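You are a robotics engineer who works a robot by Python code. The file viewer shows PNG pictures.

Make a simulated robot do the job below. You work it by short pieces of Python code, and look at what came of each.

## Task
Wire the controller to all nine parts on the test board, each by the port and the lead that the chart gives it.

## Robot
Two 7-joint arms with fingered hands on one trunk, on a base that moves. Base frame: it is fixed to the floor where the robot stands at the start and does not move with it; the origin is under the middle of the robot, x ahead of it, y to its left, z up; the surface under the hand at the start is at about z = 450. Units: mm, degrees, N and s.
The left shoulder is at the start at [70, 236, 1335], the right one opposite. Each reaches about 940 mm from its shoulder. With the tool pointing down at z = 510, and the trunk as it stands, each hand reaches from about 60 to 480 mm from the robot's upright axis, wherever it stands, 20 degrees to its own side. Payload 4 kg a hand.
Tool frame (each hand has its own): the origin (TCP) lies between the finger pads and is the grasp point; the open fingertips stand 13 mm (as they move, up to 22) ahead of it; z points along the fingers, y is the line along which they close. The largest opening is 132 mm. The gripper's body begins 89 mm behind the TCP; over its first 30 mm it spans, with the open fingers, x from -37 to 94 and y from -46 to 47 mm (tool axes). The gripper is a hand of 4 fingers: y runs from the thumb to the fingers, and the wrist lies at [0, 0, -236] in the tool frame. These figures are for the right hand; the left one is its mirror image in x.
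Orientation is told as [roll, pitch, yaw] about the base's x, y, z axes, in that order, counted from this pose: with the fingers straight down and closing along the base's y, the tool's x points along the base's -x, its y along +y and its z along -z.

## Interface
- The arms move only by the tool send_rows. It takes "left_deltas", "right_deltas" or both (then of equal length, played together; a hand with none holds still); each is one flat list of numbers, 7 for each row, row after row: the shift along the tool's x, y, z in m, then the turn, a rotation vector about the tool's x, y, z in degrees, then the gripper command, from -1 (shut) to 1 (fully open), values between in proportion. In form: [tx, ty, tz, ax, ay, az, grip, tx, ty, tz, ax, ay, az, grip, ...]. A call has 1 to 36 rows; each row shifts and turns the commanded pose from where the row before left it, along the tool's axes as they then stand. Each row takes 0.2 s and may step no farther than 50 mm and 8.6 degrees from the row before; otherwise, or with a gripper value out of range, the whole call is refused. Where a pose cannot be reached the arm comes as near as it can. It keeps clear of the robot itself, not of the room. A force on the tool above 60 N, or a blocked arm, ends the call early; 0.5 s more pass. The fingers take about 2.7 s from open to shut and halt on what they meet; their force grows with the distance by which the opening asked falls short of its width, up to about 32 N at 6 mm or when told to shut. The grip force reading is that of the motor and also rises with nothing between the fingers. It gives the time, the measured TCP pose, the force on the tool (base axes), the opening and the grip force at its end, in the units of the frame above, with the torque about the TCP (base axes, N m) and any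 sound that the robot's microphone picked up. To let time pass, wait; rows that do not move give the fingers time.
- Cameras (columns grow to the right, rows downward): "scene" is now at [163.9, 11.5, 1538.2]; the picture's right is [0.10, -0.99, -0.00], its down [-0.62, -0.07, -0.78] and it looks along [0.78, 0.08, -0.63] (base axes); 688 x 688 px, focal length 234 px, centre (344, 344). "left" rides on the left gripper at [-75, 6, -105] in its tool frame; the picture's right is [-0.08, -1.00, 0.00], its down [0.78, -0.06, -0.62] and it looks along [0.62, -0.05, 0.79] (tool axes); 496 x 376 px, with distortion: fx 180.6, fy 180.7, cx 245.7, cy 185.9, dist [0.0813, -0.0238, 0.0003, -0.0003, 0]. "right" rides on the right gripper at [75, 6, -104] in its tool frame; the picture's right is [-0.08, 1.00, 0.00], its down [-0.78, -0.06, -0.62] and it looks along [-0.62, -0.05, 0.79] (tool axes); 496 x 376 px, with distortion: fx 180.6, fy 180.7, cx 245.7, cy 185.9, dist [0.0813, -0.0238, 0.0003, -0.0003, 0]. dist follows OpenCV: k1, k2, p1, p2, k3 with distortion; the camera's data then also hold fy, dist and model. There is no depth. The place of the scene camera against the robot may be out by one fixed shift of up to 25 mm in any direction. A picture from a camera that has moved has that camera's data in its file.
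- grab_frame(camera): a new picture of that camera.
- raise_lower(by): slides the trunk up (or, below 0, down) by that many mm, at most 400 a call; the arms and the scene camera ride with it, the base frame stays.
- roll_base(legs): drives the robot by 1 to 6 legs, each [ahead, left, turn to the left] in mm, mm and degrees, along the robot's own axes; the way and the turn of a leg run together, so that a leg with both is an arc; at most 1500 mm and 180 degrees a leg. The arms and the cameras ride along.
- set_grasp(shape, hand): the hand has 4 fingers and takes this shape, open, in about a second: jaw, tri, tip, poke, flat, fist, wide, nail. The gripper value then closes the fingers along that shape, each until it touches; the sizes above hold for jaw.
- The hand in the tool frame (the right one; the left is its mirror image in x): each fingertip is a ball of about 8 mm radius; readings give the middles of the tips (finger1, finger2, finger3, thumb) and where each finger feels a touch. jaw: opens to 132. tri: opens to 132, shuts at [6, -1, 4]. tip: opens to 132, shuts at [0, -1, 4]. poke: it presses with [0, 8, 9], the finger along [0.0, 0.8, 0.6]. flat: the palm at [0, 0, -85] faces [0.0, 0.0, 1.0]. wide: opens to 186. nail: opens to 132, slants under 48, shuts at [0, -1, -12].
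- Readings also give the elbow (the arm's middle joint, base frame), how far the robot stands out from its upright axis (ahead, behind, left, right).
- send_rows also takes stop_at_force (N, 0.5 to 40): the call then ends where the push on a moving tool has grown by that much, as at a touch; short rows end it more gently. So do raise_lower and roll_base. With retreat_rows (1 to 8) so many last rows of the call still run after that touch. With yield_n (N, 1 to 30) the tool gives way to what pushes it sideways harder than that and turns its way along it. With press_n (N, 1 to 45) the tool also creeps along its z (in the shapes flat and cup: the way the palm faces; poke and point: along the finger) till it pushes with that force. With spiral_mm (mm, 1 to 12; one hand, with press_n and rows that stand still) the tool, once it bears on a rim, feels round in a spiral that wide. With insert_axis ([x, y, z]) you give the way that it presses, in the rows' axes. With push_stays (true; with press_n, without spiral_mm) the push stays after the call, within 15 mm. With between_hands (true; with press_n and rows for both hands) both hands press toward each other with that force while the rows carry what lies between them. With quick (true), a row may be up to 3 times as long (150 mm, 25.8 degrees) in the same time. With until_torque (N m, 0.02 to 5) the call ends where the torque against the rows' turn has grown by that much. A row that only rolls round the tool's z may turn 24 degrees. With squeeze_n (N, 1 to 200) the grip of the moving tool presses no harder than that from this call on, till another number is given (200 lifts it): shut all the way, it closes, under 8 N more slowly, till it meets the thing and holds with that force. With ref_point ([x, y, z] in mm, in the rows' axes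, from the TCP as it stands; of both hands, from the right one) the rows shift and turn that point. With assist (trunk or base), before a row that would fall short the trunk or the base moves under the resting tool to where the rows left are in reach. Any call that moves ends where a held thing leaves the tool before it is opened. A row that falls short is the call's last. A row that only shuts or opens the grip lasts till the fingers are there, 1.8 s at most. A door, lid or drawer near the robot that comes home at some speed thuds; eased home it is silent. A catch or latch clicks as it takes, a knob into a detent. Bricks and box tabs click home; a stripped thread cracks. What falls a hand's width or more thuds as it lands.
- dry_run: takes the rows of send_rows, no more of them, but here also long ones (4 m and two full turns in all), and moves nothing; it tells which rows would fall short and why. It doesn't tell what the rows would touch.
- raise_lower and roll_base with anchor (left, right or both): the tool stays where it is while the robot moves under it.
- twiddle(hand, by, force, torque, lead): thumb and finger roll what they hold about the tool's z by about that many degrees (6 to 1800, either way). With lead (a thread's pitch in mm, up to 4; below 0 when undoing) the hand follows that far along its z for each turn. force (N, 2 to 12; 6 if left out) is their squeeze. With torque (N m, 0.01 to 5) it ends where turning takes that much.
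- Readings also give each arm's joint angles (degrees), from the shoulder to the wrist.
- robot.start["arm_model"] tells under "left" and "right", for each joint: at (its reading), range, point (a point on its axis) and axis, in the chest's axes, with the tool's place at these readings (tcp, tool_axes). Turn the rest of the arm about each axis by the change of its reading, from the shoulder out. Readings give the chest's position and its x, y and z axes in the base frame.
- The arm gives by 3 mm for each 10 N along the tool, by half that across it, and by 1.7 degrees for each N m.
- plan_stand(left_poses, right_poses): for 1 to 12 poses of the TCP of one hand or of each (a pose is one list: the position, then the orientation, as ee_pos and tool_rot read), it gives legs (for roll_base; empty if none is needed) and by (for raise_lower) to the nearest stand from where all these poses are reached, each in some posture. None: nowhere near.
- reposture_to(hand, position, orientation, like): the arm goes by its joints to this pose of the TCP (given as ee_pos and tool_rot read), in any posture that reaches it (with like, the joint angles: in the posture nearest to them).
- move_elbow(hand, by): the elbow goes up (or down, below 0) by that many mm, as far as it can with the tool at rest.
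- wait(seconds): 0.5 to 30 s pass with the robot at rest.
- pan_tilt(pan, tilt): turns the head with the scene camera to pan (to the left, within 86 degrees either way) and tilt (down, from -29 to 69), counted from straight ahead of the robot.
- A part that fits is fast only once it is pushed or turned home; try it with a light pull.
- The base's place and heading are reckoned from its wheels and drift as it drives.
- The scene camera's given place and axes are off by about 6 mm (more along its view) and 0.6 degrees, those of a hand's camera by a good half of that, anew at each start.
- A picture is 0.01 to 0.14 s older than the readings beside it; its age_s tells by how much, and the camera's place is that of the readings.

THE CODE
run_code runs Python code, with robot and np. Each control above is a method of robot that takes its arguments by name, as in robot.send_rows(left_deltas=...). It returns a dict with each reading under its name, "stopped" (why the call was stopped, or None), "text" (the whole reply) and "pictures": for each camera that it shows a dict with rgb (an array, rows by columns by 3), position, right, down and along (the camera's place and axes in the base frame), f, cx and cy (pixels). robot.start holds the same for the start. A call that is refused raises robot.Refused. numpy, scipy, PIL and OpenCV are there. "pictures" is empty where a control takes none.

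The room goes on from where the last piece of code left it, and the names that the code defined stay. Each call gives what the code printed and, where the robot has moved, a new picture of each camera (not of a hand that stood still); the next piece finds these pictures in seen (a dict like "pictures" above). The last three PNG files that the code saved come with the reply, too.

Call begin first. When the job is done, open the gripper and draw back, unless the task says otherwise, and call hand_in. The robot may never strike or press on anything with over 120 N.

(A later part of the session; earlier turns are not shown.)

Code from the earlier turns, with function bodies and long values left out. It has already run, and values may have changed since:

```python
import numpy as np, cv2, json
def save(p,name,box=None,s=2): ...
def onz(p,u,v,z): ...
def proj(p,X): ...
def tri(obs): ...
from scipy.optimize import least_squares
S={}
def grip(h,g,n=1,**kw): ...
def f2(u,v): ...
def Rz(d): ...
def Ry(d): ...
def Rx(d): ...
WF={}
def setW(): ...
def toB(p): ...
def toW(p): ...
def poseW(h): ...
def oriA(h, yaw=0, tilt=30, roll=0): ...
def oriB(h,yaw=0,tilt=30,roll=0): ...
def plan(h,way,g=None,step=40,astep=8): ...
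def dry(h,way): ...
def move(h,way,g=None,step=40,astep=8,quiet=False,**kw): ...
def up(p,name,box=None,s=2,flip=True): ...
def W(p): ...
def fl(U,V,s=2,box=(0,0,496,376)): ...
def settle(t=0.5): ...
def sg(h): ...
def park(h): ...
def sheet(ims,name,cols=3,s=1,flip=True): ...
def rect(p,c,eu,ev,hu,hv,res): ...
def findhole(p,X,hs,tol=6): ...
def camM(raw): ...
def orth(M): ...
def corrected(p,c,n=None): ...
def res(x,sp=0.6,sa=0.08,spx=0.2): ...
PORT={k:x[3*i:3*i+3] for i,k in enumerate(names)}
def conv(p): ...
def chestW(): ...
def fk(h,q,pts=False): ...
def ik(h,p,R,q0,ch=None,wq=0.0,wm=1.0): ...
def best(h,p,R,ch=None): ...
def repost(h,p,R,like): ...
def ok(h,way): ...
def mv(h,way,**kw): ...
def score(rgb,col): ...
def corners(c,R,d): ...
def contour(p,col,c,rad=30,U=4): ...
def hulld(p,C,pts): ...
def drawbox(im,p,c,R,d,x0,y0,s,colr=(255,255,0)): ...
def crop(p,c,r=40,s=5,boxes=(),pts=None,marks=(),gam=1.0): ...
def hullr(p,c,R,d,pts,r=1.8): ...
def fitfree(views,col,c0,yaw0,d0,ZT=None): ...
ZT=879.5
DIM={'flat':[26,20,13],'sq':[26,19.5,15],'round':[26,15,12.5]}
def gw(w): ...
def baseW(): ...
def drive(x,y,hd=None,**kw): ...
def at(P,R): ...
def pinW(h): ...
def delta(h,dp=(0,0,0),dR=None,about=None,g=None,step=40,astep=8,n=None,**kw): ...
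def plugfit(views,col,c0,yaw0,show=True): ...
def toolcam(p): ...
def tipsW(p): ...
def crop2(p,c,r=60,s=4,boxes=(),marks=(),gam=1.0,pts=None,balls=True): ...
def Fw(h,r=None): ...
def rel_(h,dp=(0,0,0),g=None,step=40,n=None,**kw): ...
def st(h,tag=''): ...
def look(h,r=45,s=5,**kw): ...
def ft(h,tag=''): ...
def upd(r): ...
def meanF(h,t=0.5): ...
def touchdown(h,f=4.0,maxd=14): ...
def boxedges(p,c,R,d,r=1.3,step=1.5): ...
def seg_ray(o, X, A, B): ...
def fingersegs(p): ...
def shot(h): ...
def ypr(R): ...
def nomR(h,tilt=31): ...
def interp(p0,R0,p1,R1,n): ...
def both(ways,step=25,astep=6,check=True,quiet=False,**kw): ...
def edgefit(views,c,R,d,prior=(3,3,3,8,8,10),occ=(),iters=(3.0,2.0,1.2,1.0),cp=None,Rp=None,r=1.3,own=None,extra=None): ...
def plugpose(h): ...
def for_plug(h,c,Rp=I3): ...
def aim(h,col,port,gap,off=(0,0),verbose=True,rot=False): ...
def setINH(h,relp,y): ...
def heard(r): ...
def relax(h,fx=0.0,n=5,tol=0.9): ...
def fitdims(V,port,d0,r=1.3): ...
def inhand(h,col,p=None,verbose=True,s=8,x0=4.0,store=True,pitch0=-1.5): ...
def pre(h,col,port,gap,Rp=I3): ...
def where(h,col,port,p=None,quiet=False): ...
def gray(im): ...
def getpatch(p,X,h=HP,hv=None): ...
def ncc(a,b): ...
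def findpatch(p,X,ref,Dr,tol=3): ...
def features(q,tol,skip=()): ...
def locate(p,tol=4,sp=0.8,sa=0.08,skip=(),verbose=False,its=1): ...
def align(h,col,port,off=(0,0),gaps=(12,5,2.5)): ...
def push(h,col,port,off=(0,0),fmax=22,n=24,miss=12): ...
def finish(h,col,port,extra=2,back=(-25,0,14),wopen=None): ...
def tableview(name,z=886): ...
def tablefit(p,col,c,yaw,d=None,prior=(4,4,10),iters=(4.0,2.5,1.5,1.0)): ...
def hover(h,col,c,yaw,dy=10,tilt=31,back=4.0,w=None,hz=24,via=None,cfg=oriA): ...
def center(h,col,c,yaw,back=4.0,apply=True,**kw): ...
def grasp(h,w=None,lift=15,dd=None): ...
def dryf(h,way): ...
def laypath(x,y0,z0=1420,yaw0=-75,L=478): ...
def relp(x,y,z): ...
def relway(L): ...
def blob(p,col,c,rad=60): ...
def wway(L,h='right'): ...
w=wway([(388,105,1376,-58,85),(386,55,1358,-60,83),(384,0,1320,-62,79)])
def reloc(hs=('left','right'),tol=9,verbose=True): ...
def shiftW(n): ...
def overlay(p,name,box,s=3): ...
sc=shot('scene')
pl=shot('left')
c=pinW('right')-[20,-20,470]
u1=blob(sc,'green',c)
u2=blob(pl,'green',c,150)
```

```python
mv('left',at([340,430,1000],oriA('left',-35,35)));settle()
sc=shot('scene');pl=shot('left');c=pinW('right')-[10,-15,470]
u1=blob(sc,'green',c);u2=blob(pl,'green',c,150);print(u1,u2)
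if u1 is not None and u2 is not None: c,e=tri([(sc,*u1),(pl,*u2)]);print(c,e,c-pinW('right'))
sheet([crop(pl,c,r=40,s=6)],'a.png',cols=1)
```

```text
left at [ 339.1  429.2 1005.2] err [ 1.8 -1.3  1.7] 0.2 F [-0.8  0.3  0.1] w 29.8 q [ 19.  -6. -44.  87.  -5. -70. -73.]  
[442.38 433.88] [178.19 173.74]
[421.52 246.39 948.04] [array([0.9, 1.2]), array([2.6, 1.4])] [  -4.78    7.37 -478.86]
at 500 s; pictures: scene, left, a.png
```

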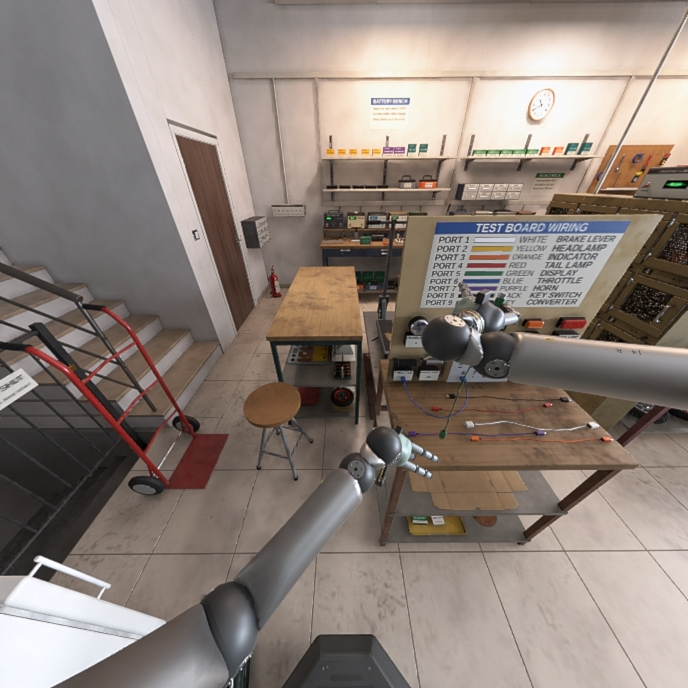

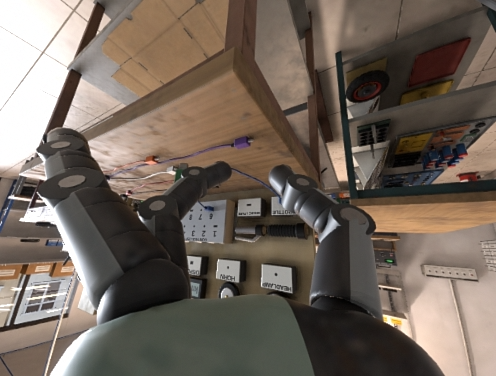

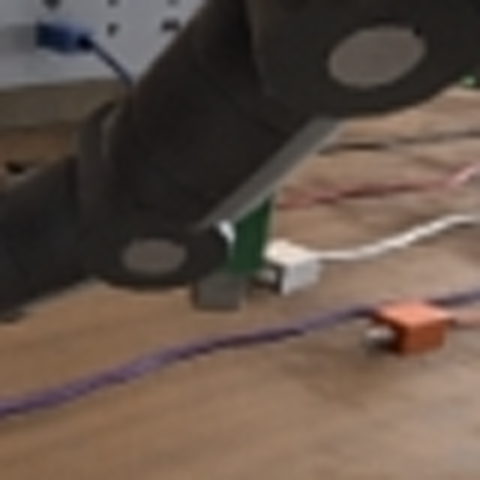

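```python
mv('left',at([320,470,1010],oriA('left',-35,35)),quiet=True)
w=wway([(428,238,1384,-48,86),(436,180,1374,-50,84),(440,115,1350,-52,80)])
print(dryf('right',w));move('right',w,step=5,astep=3);settle()
sc=shot('scene');i1=crop(sc,np.array([420,200,890.]),r=40,s=6)
sheet([i1],'a.png',cols=1,flip=False)
```

```text
every row is in reach
right at [ 440.1  119.8 1351.6] err [1.7 0.7 0.9] 0.2 F [0.1 0.2 0.1] w 14.6 q [  84.   62.  -98.  110.   26. -100.  -13.]
at 510 s; pictures: scene, right, left, a.png
```

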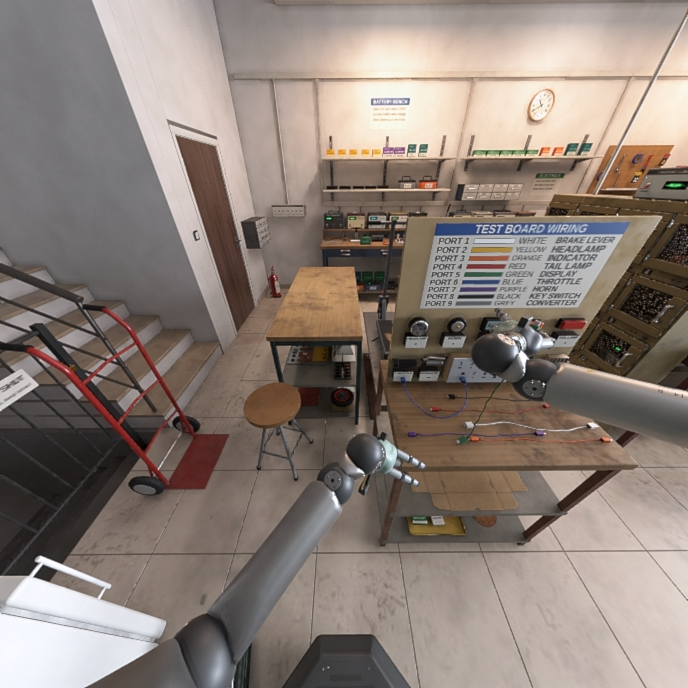

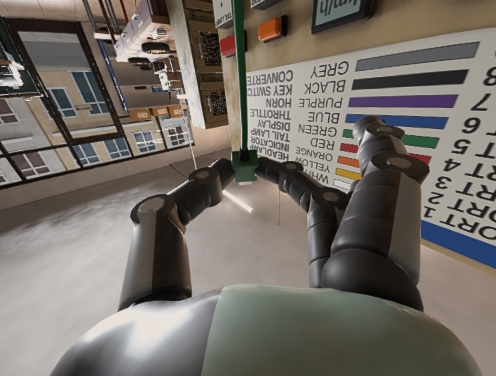

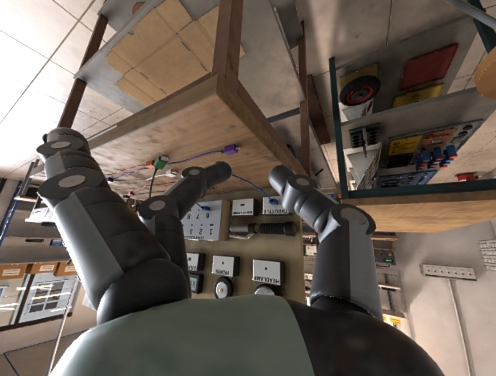

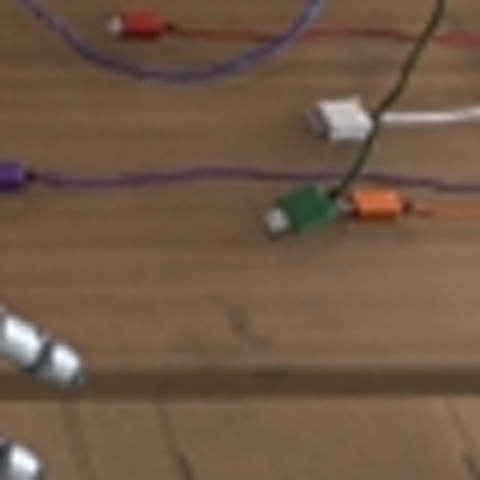

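```python
w=wway([(385,100,1340,-54,79),(365,50,1315,-56,77)])
print(dryf('right',w));move('right',w,step=5,astep=3);settle()
i1=crop(shot('scene'),np.array([420,170,890.]),r=40,s=6)
mv('left',at([290,560,1060],oriA('left',0,30)),quiet=True)
drive(-225,490);move('right',wway([(365,-60,1245,-58,70)]),step=8,astep=3);settle()
i2=crop(shot('scene'),np.array([420,130,890.]),r=40,s=6)
sheet([i1,i2],'a.png',cols=2,flip=False)
```

```text
every row is in reach
right at [ 364.3   55.6 1316.7] err [0.6 1.5 0.7] 0.4 F [-0.6 -0.4  0.2] w 14.6 q [  80.   75. -100.  119.   28.  -99.  -10.]  
base (array([-224.41,  491.83]), np.float64(0.09730403009797328)) 
right at [ 364.1  -56.1 1246.7] err [ 0.2 -0.1  0.2] 0.4 F [ 0.6 -0.8  0.4] w 14.6 q [ 63.  71. -89. 112.  46. -96. -24.]
at 522 s; pictures: scene, right, left, a.png
```

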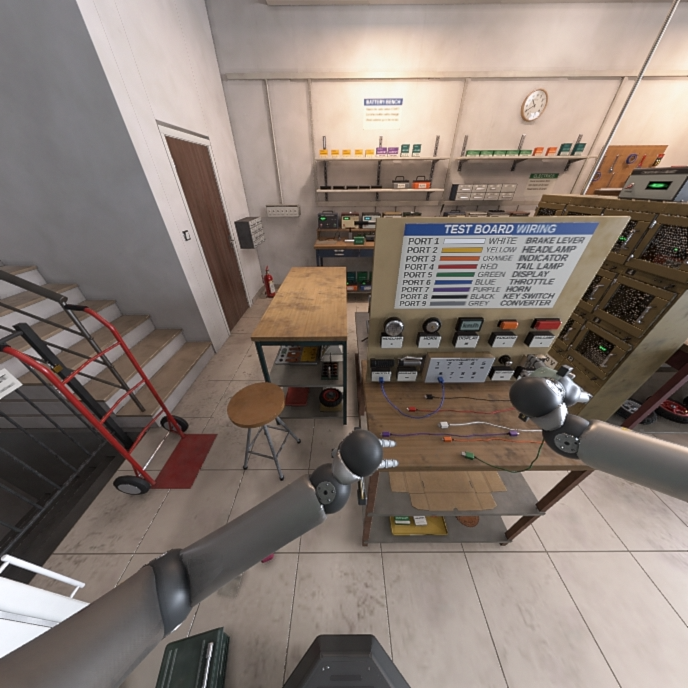

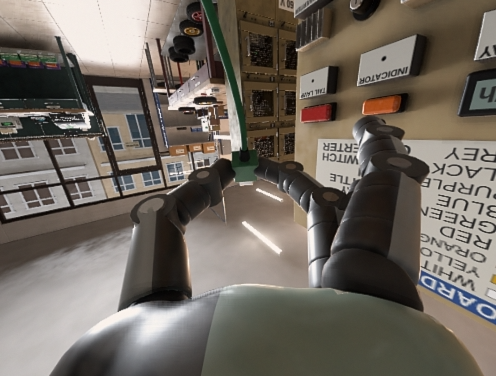

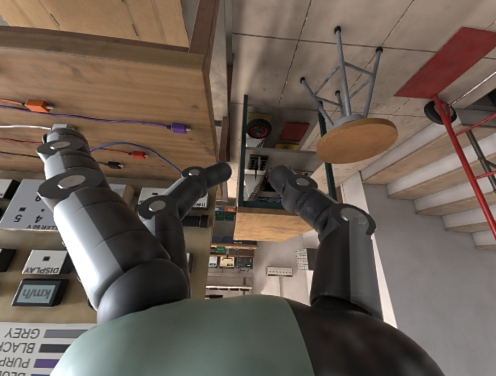

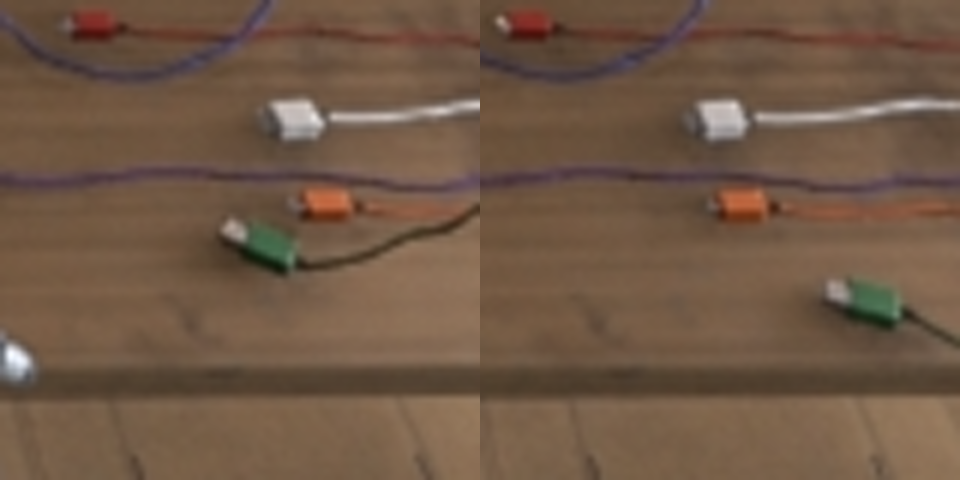

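```python
w=wway([(410,-130,1230,-60,68)])
move('right',w,step=6,astep=3)
drive(-215,390);move('right',wway([(400,-260,1120,-65,55)]),step=8,astep=3);settle()
i1=crop(shot('scene'),np.array([390,-50,890.]),r=70,s=4)
mv('left',at([340,150,960],oriA('left',0,20)),quiet=True);settle();pl=shot('left')
sheet([i1[::-1,::-1],crop(pl,np.array([380,70,886.]),r=70,s=4)],'a.png',cols=2)
```

```text
right at [ 407.6 -124.5 1232. ] err [-1.4  1.4  0.4] 0.4 F [0.3 0.1 0.2] w 14.6 q [ 30.  56. -40.  95.  54. -81. -55.]  
base (array([-216.68,  389.14]), np.float64(0.09730403009797328)) 
right at [ 398.4 -251.9 1122.7] err [-1.2  4.4  0.2] 0.4 F [-0.2 -0.4  0.7] w 14.6 q [ 19.  43. -18.  86.  42. -77. -55.]  
DRY left left hand would fall short: row 1 (row 1: the arm would meet the robot's body; short by 72.0 mm and 3.0 degrees; no clear posture reaches the last pose from here; it does with the base 0.0 mm ahead and -100.0 to the left; it does with the tool turned by [0.0, 15.0, -4.0] degrees about the base axes; with assist the robot looks for a place from which the rows are in reach)
left fingertips at the last pose, as now bent (base frame): [[1063.0, 303.0, 969.0], [1099.0, 226.0, 961.0], [1032.0, 272.0, 983.0], [1131.0, 193.0, 962.0]]
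Traceback (most recent call last):
  File "code74", line 6, in <module>
    mv('left',at([340,150,960],oriA('left',0,20)),quiet=True);settle();pl=shot('left')
    ~~^^^^^^^^^^^^^^^^^^^^^^^^^^^^^^^^^^^^^^^^^^^^^^^^^^^^^^^
  File "code24", line 11, in mv
    if not ok(h,way): raise RuntimeError('not in reach')
                      ^^^^^^^^^^^^^^^^^^^^^^^^^^^^^^^^^^
RuntimeError: not in reach
at 532 s; pictures: scene, right, left
```

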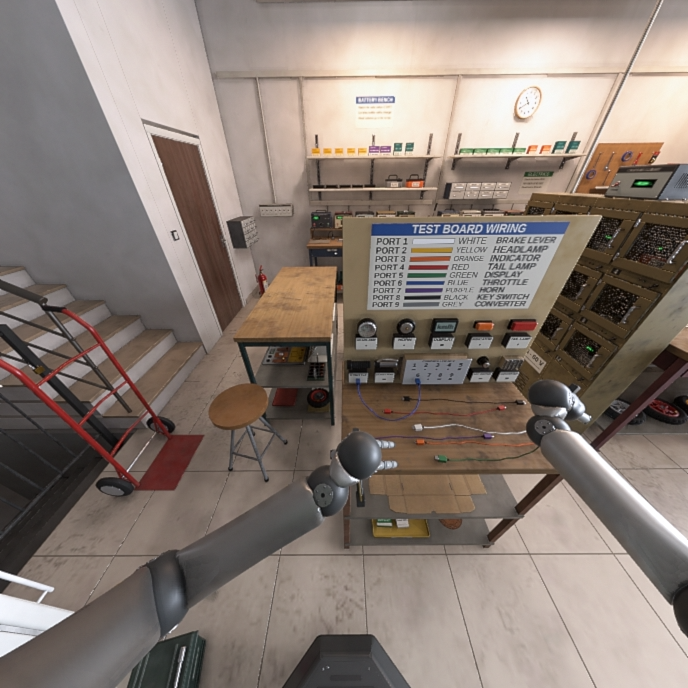

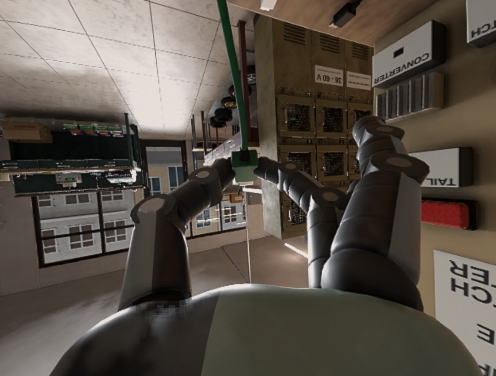

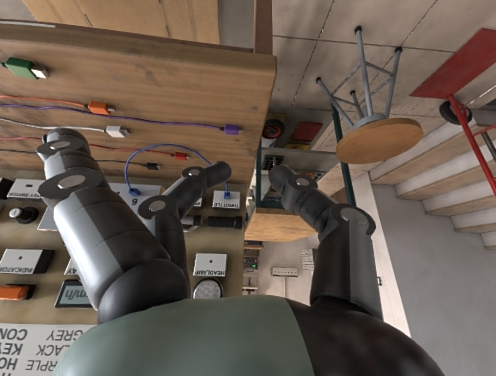

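```python
drive(-200,150,anchor='right');print(pinW('right'),np.round(S['right_joint angles']))
w=wway([(395,-320,1020,-68,42),(388,-352,925,-72,31)])
print(dryf('right',w));mv('right',w,step=8,astep=3);settle()
mv('left',at([400,120,975],oriA('left',0,22)),quiet=True);settle();reloc(('left',));pl=shot('left')
tableview('b.png')
c=np.array([378,65,886.]);sheet([crop(pl,c,r=60,s=4)],'a.png',cols=1)
```

```text
base (array([-200.09,  146.78]), np.float64(0.09730403009797328)) 
[ 400.47 -261.1  1120.61] [  53.   48.  -82.  101.   44. -111.  -16.]
every row is in reach
right at [ 387.6 -349.2  930. ] err [-0.8  0.3  1.3] 0.2 F [-0.8  0.6  0.1] w 14.5 q [ 18.  20. -11.  72.  41. -78. -52.]  
reloc 13 [ 1.01 -1.93 -0.09] maxres 1.6 base (array([-201.33,  147.43]), np.float64(0.18782905852859244))
at 547 s; pictures: scene, right, left, b.png, a.png
```

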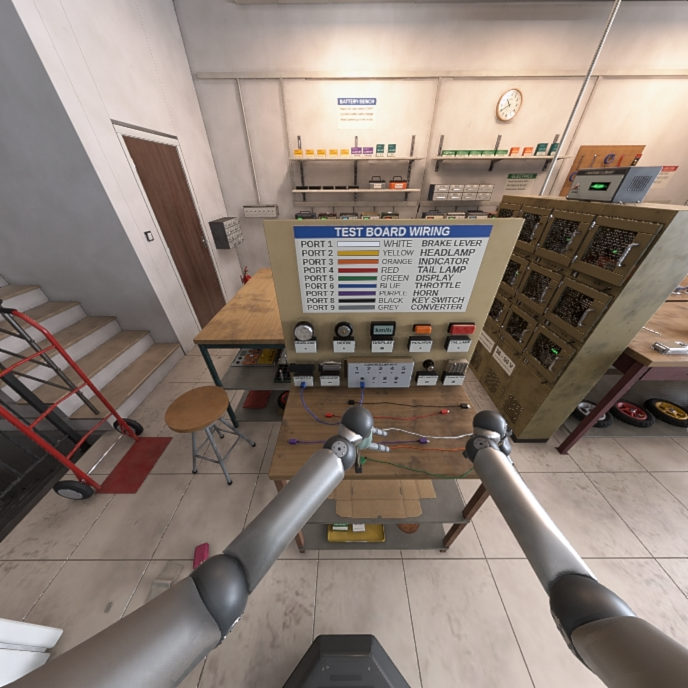

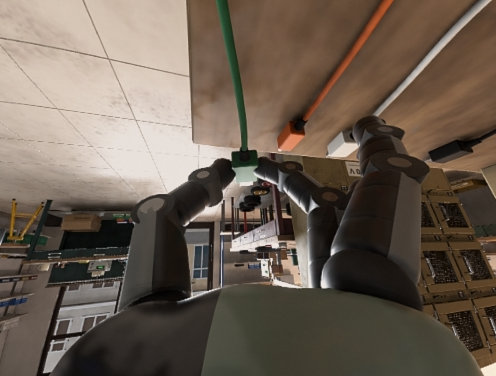

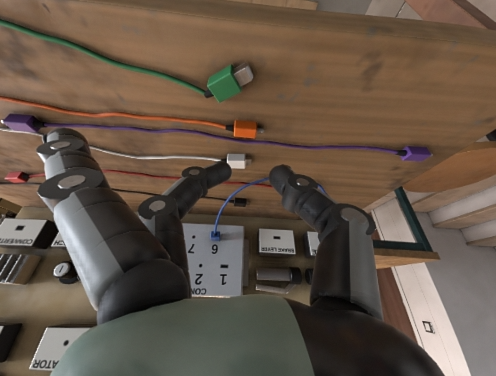

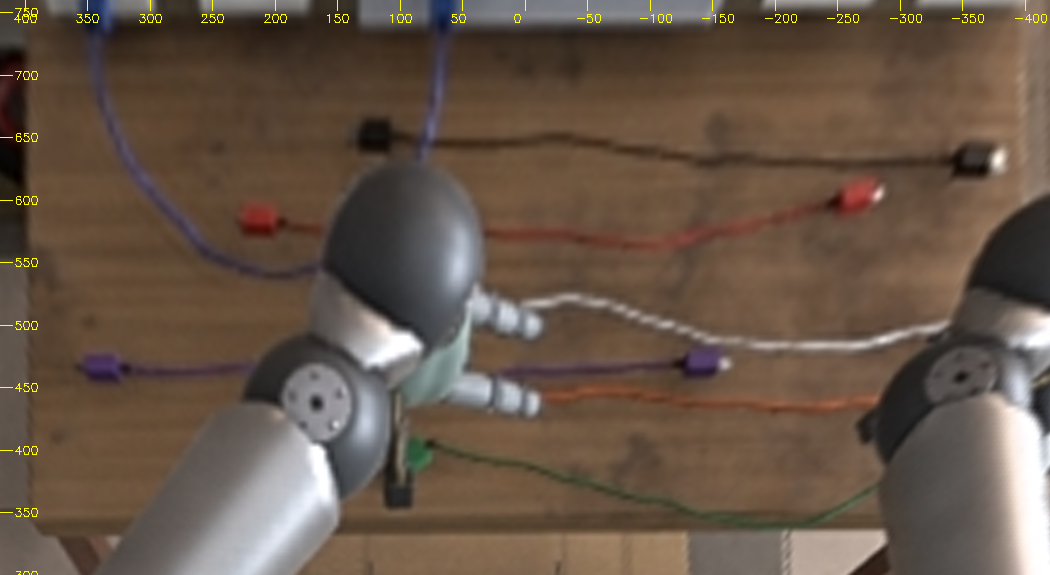

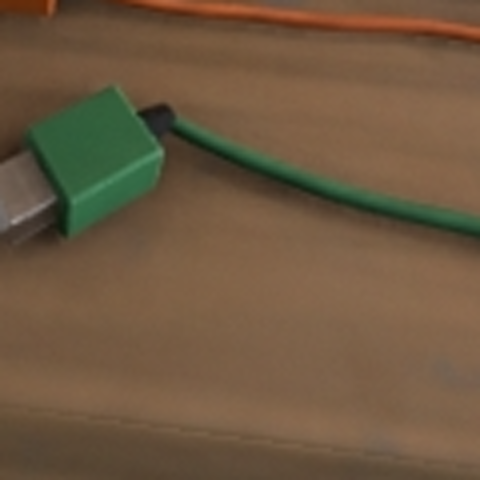

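```python
pl=locate(pl);u=blob(pl,'green',np.array([395,90,886.]));c=onz(pl,*u,887);print(c)
ims=[]
for d in([26,19,14.7],[26,14.7,19]):
    c2,y2,pts=tablefit(pl,'green',c,122,d=d);print(d,c2,y2)
    Rr=Rz(y2);tip=[12,12,8] if d[1]>d[2] else [12,8,12]
    ims.append(crop(pl,c2,r=35,s=8,boxes=[(c2,Rr,d),(c2+Rr@[19,0,0],Rr,tip,(255,0,0))],pts=pts))
sheet(ims,'a.png',cols=2)
```

```text
[390.43  93.58 887.  ]
[26, 19, 14.7] [391.1   94.58 886.84] 122.69806216684012
[26, 14.7, 19] [389.8   93.21 889.  ] 122.82172788824101
at 547 s; pictures: a.png
```

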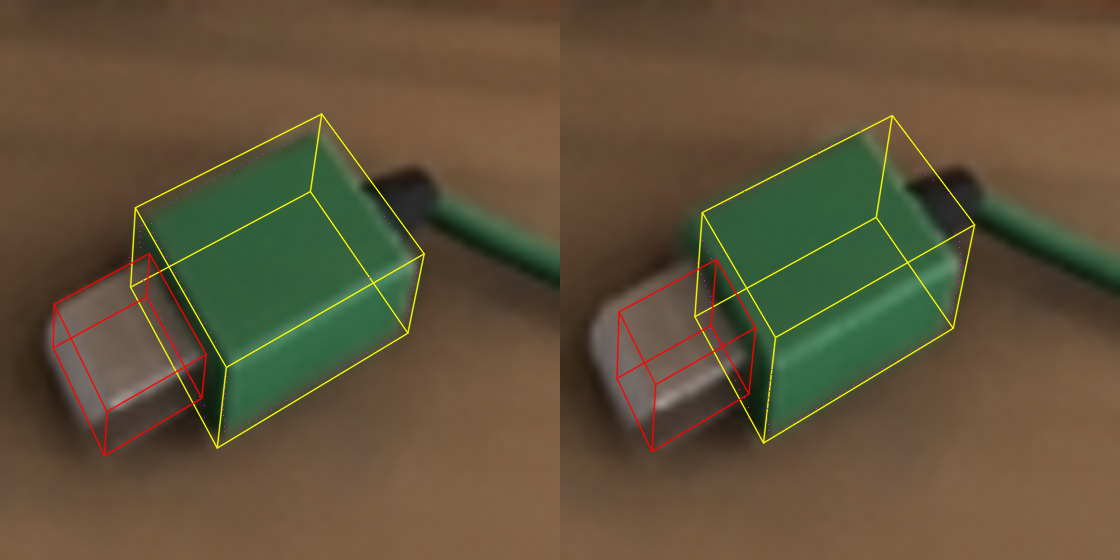

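```python
DIM['sq']=[26,19,13.6]
im=hover('left','green',[391,94.5],122.7,dy=0,tilt=8,back=1,via=[at([395,100,960],oriA('left',60,12))])
print(np.round(S['left_joint angles']));sheet([im],'a.png',cols=1)
```

```text
DRY left left hand would fall short: row 4 (row 4: the arm would meet the robot's body; short by 14.0 mm and 20.0 degrees; the last pose is in reach with the trunk moved by -200.0 mm; with assist the robot looks for a place from which the rows are in reach)
left fingertips at the last pose, as now bent (base frame): [[991.0, 122.0, 927.0], [1034.0, 194.0, 913.0], [1036.0, 112.0, 931.0], [1044.0, 239.0, 915.0]]
Traceback (most recent call last):
  File "code77", line 3, in <module>
    im=hover('left','green',[391,94.5],122.7,dy=0,tilt=8,back=1,via=[at([395,100,960],oriA('left',60,12))])
  File "code57", line 11, in hover
    mv(h,(via or [])+[at(P,R)],g=gw(w or d[1]+9),quiet=True);settle()
    ~~^^^^^^^^^^^^^^^^^^^^^^^^^^^^^^^^^^^^^^^^^^^^^^^^^^^^^^
  File "code24", line 11, in mv
    if not ok(h,way): raise RuntimeError('not in reach')
                      ^^^^^^^^^^^^^^^^^^^^^^^^^^^^^^^^^^
RuntimeError: not in reach
at 547 s; pictures: scene
```

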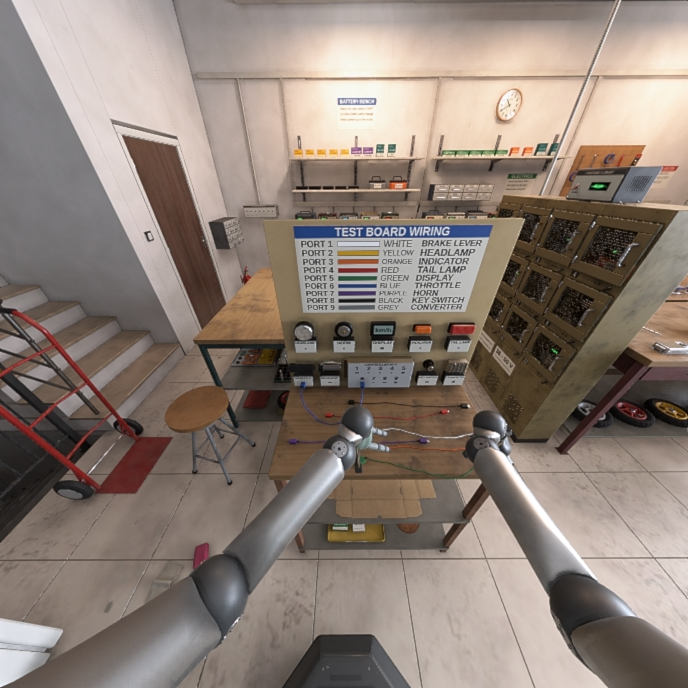

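```python
drive(-130,-110,anchor='both');settle();reloc(('left',))
im=hover('left','green',[391,94.5],122.7,dy=0,tilt=8,back=1,via=[at([395,100,960],oriA('left',60,12))])
print(np.round(S['left_joint angles']));sheet([im],'a.png',cols=1)
```

```text
base (array([-125.96, -112.39]), np.float64(-0.1121709414713905)) 
reloc 13 [ 2.06 -2.3  -0.13] maxres 1.4 base (array([-127.83, -111.91]), np.float64(0.01882895268281004))
left green plug [388.   92.1 886.3] 124.0 corr [-3.2 -3.2  0. ] pin z 917.3
[  18.    8.  -27.   82.   42. -106.   15.]
at 558 s; pictures: scene, right, left, a.png
```

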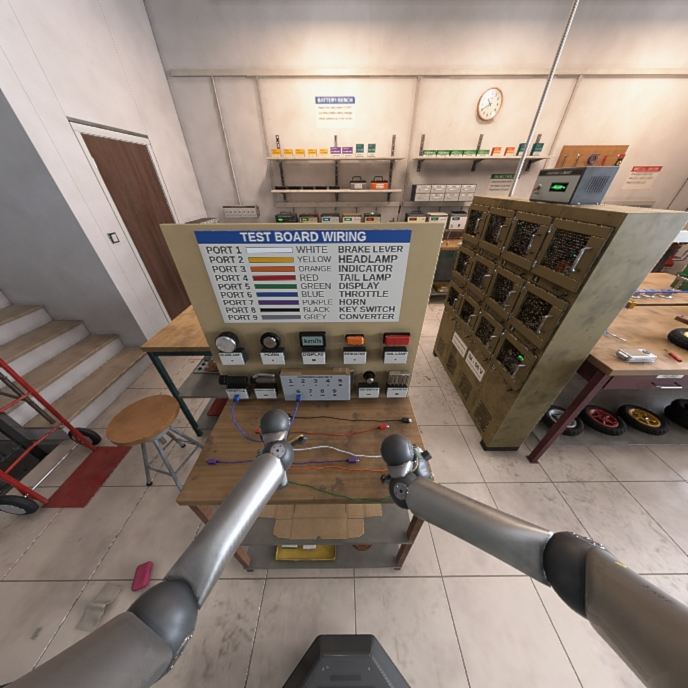

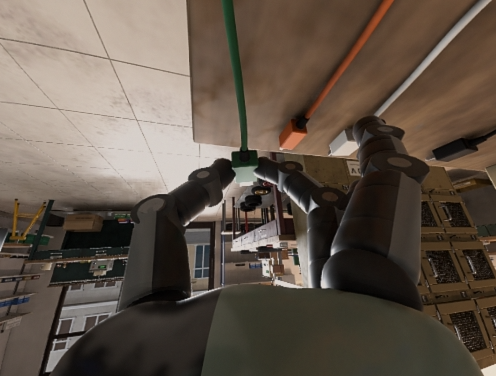

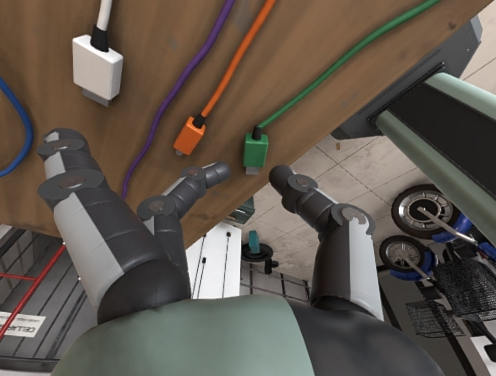

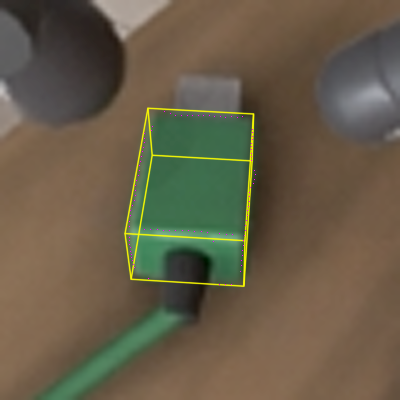

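```python
ims=grasp('left',lift=30)
if len(ims)>1:
    both({'right':[at([380,-280,935],oriA('right',-74,31)),at([376,-262,908],oriA('right',-76,31))],'left':[at([375,170,935],oriA('left',90,8)),at([376,196,908],oriA('left',80,8))]},step=12)
    settle()
sheet(ims,'a.png',cols=2);tableview('b.png')
```

```text
left down: F [0.8 0.2 3. ] pin [390.   92.5 890.9] [388.4  92.3 890.2] touch [None, [-5.3, 21.4, 14.4], None, [-5.4, -27.0, 15.6]]
held w 14.4 gf 14.8 [False, True, False, True]
right pin [ 376.  -263.4  910.3] F [ 0.5  0.5 -0.6] w 14.5 14.8 q [  34.   13.  -77.   77.   59. -110.  -10.]
left pin [376.8 195.4 910.2] F [-0.8 -0.8 -0.8] w 14.4 14.3 q [  7.  10.  -9.  92.  23. -98. -25.]
at 572 s; pictures: scene, right, left, a.png, b.png
```

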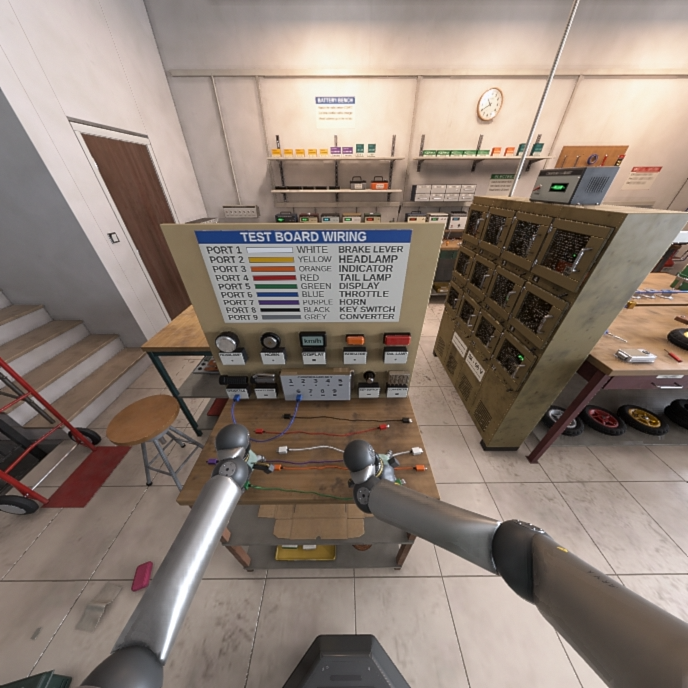

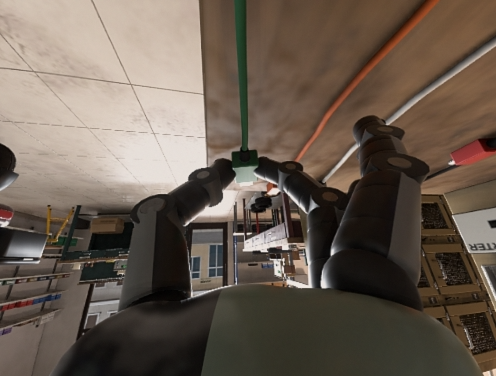

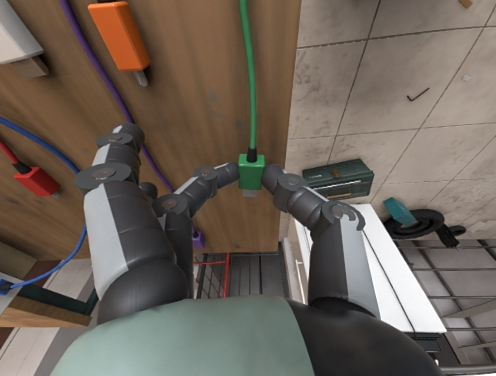

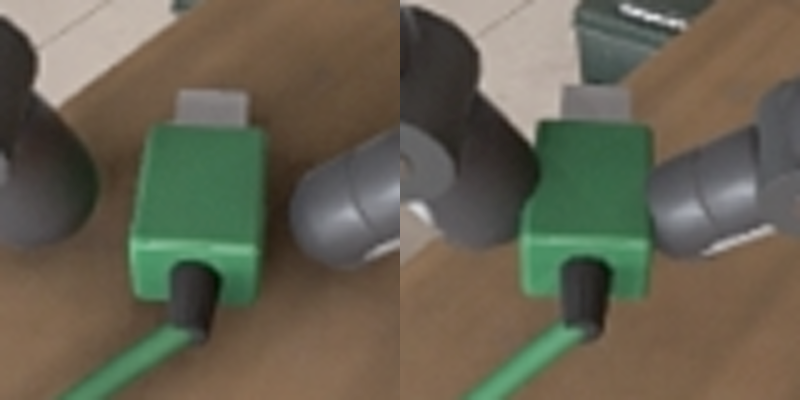

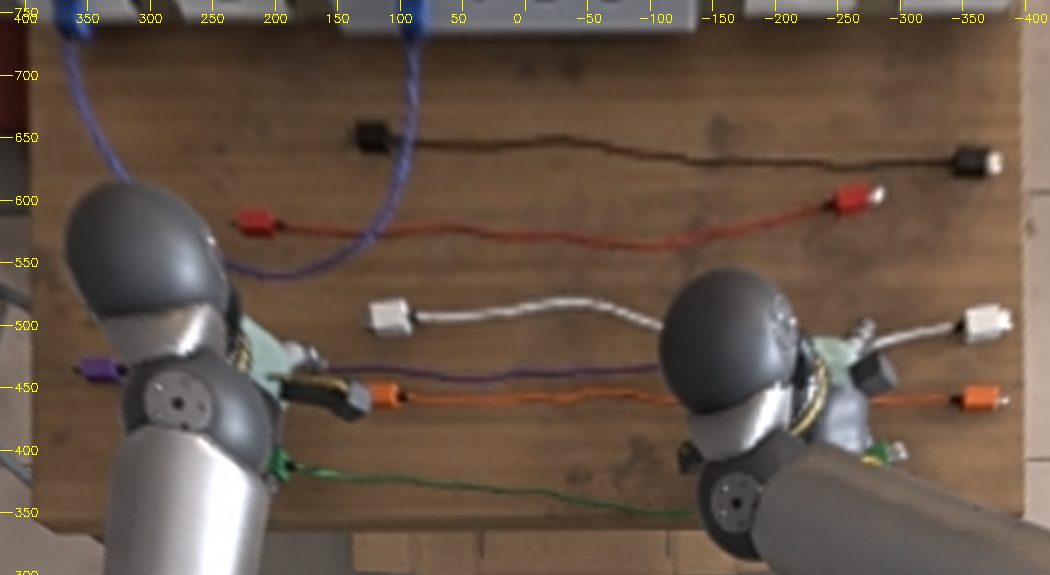

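```python
def putdown(h,z=894.5,w=27,up=45):
    rel_(h,[0,0,z-pinW(h)[2]],step=3,stop_at_force=9);F=Fw(h)
    grip(h,gw(w));settle(0.7);print(h,'put at',pinW(h).round(1),F.round(1));rel_(h,[0,0,up],step=8)
mv('right',at([379,-264,906],oriA('right',-87,31)),step=6,astep=3)
putdown('left',893);putdown('right',up=25)
both({'right':[at([420,-260,1000],oriA('right',-30,28))],'left':[at([420,200,1000],oriA('left',30,28))]})
both({'right':[at([400,-420,1060],oriA('right',0,28))],'left':[at([400,330,1060],oriA('left',0,28))]},quiet=True)
tableview('b.png')
```

```text
right at [ 379.8 -260.3  908.8] err [-0.3  1.4 -0.9] 0.3 F [-1.4 -0.7 -0.3] w 14.5 q [  34.    9.  -73.   69.   59. -112.   -5.]  
left put at [377.4 196.3 895. ] [1.3 0.2 0.6]
right put at [ 380.8 -265.4  900.9] [-1.8 -0.1  6.1]
right pin [ 419.4 -260.3  998.6] F [ 0.5 -0.2 -0.6] w 27.8 0.0 q [ 25.  23. -59. 104.  44. -97. -48.]
left pin [419.4 201.1 999.4] F [-0.5  0.8  0.1] w 29.4 0.0 q [  1.  19. -11. 111.   3. -88. -49.]
at 590 s; pictures: scene, right, left, b.png
```

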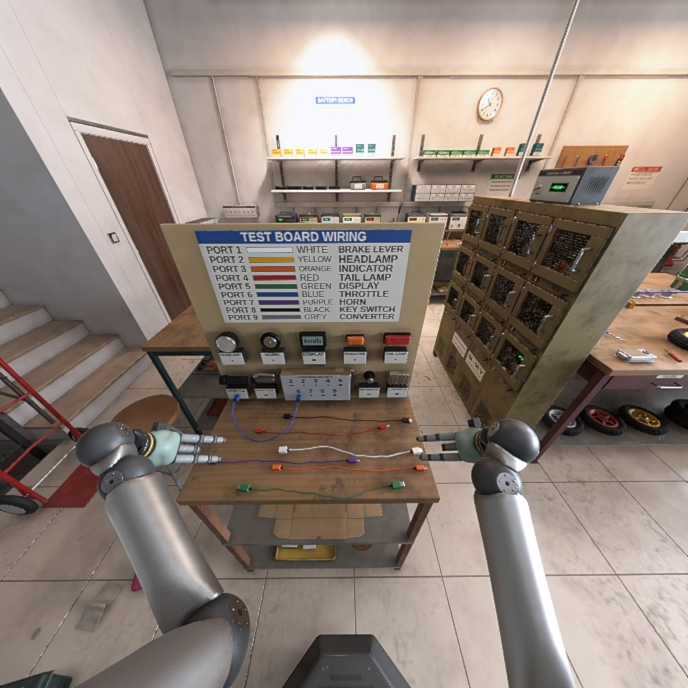

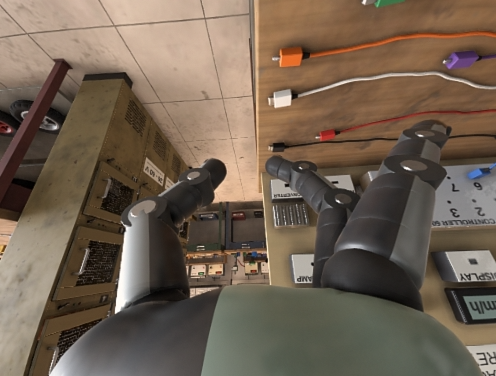

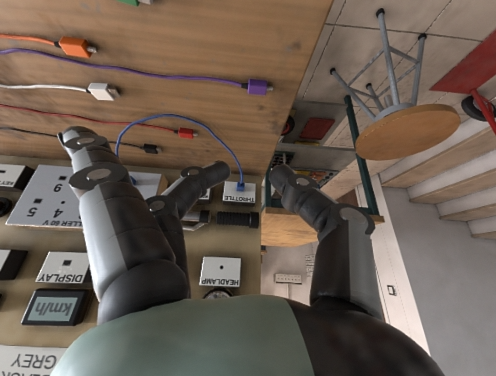

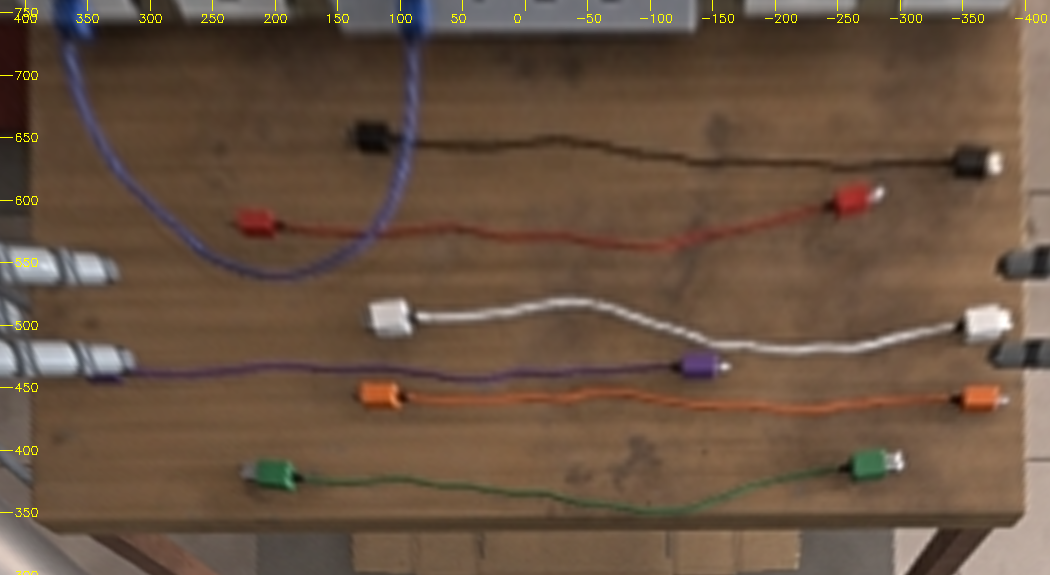

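```python
QN=[0,12,-12,120,5,-88,-85]
def home(h,x=560,y=260,z=1060,yaw=0,tilt=28):
    hd=baseW()[1];p,R=at(relp(x,sg(h)*y,z),oriA(h,hd+sg(h)*yaw,tilt))
    q,e,m=ik(h,p,R,QN,wq=0.003)
    if np.abs(np.array(S[h+'_joint angles'])-q)[:4].max()<45 and ok(h,[(p,R)]): return move(h,(p,R),quiet=True)
    return repost(h,p,R,q)
print(np.round(S['left_joint angles']),np.round(S['right_joint angles']))
home('left',520);home('right',520)
drive(0,60);settle();reloc()
pr=locate(shot('right'))
c,yaw,i=plugfit([pr],'red',[598,-260],-70)
im=hover('right','red',c,yaw,dy=15,back=3,via=[at([570,-250,970],oriA('right',-30,30))])
print(np.round(S['right_joint angles']));sheet([im]+i,'a.png',cols=2)
```

```text
[  16.  -12.   43.  113.    0.  -97. -134.] [   0.    1.    4.  122.   32.  -95. -126.]
left repost None [ 390.2  147.7 1069.3] [  -0.   10.  -10.  124.   39.  -96. -116.]
base (array([ 8.9 , 70.22]), np.float64(-0.28117104731720133)) 
reloc 24 [ 0.4   1.08 -0.02] maxres 2.4 base (array([ 8.48, 68.95]), np.float64(-0.26569266546519543))
red plug [ 594.2 -259.   885.8] yaw -77.3 res 0.22
right red plug [ 595.2 -260.9  885.7] -71.8 corr [-0.1 -4.   0. ] pin z 914.5
[ 22.   9. -32.  71.  70. -77. -70.]
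at 600 s; pictures: scene, right, left, a.png
```

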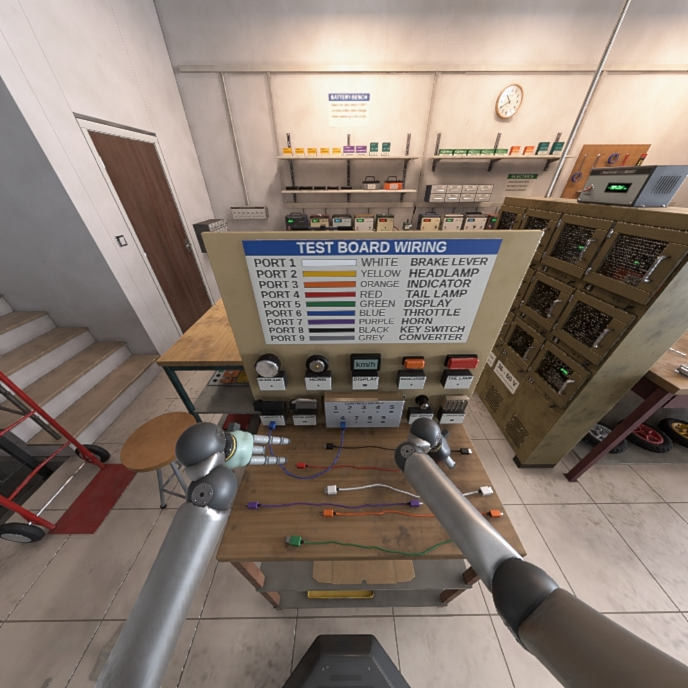

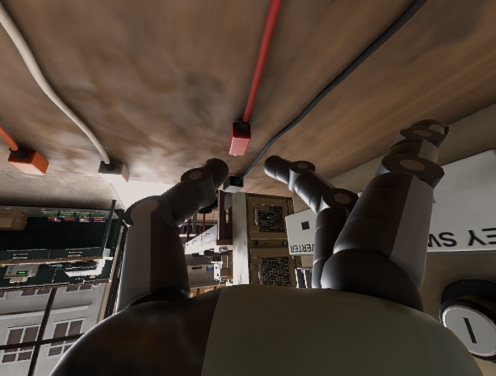

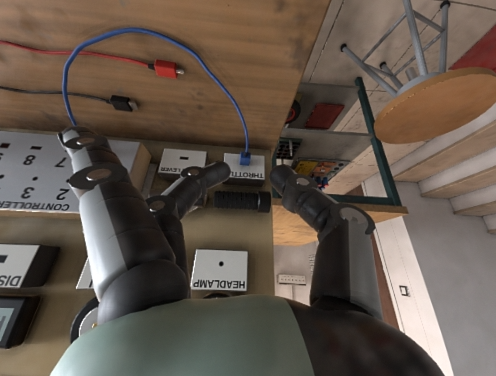

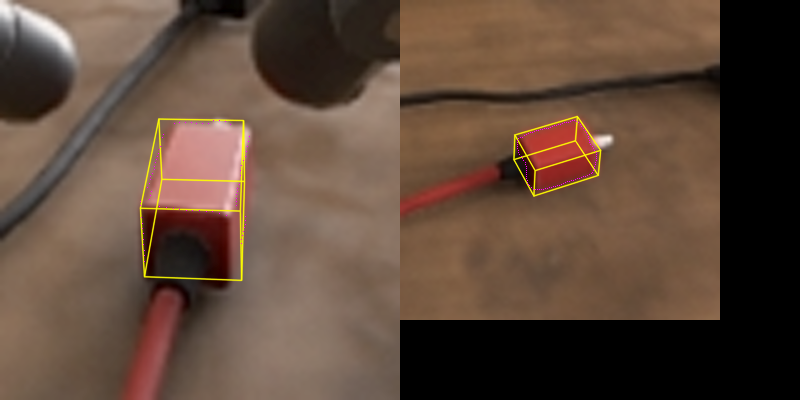

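```python
DIM['round']=[26,13.2,13];DIM['flat']=[26,19,13];DIM['sq']=[26,19,13.2]
i0=center('right','red',[594.5,-260],-77.3,back=3,prior=(4,4,1.5))
ims=grasp('right',lift=25)
if len(ims)>1:
    mv('right',[at([585,-300,930],oriA('right',-65,31)),at([545,-440,930],oriA('right',-72,31))],step=12);settle()
sheet([i0]+ims,'a.png',cols=3);tableview('b.png')
```

```text
right red plug [ 595.  -260.2  886. ] -76.6 corr [-0.  -3.3  0. ] pin z 914.5
right down: F [ 0.1 -1.1  4.7] pin [ 593.7 -259.   891.6] [ 594.7 -258.6  891.3] touch [None, None, None, [5.9, -25.9, 14.9]]
held w 11.5 gf 14.2 [False, True, False, True]
right at [ 545.1 -438.3  934.8] err [-0.3 -0.7  1.1] 0.3 F [ 0.4  0.  -0.2] w 11.4 q [ 13.  17.  -7.  79.  58. -76. -71.]
at 618 s; pictures: scene, right, a.png, b.png
```

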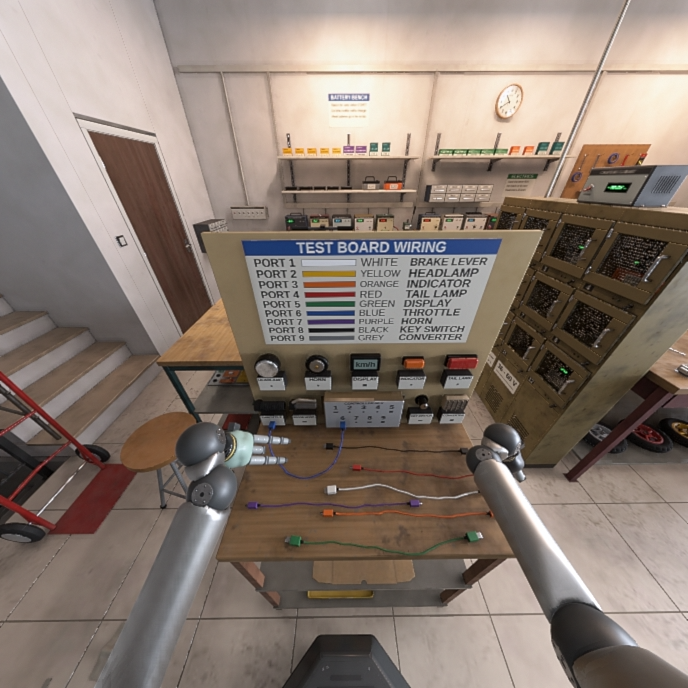

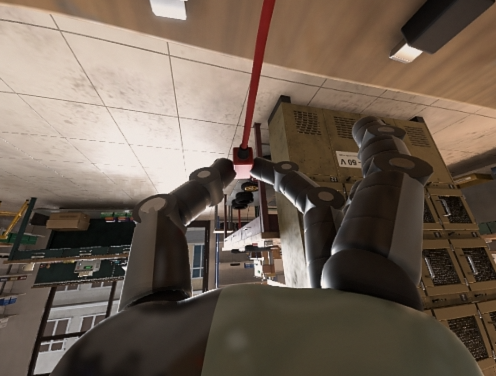

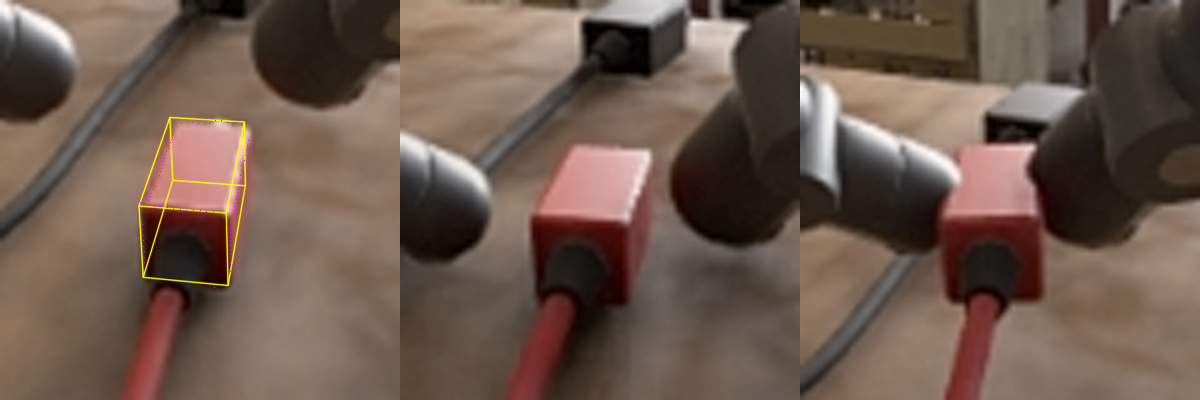

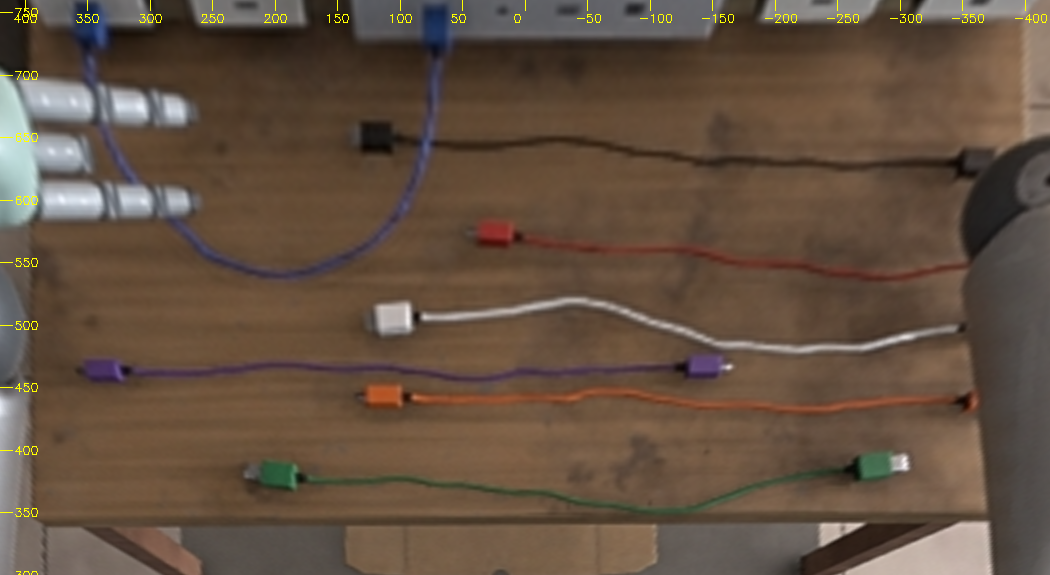

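```python
drive(0,-230,anchor='right');settle();reloc(('left',))
pl=locate(shot('left'));c,yaw,i=plugfit([pl],'red',[570,22],87)
im=hover('left','red',c,yaw,dy=5,tilt=20,back=2,via=[at([550,10,980],oriA('left',40,24))])
print(np.round(S['left_joint angles']),np.round(S['right_joint angles']));sheet([im]+i,'a.png',cols=2)
```

```text
base (array([  -6.49, -234.36]), np.float64(-0.8656926654651897)) 
reloc 28 [-2.56  0.14 -0.04] maxres 1.6 base (array([  -3.75, -235.06]), np.float64(-0.8207209574424041))
red plug [568.5  21.3 886. ] yaw 83.5 res 0.29
left red plug [567.4  20.3 886. ] 83.7 corr [-1.  -0.4  0. ] pin z 914.7
[ 25.  12. -39.  73.  56. -97. -35.] [  38.   15.  -77.   72.   79. -109.  -36.]
at 629 s; pictures: scene, right, left, a.png
```

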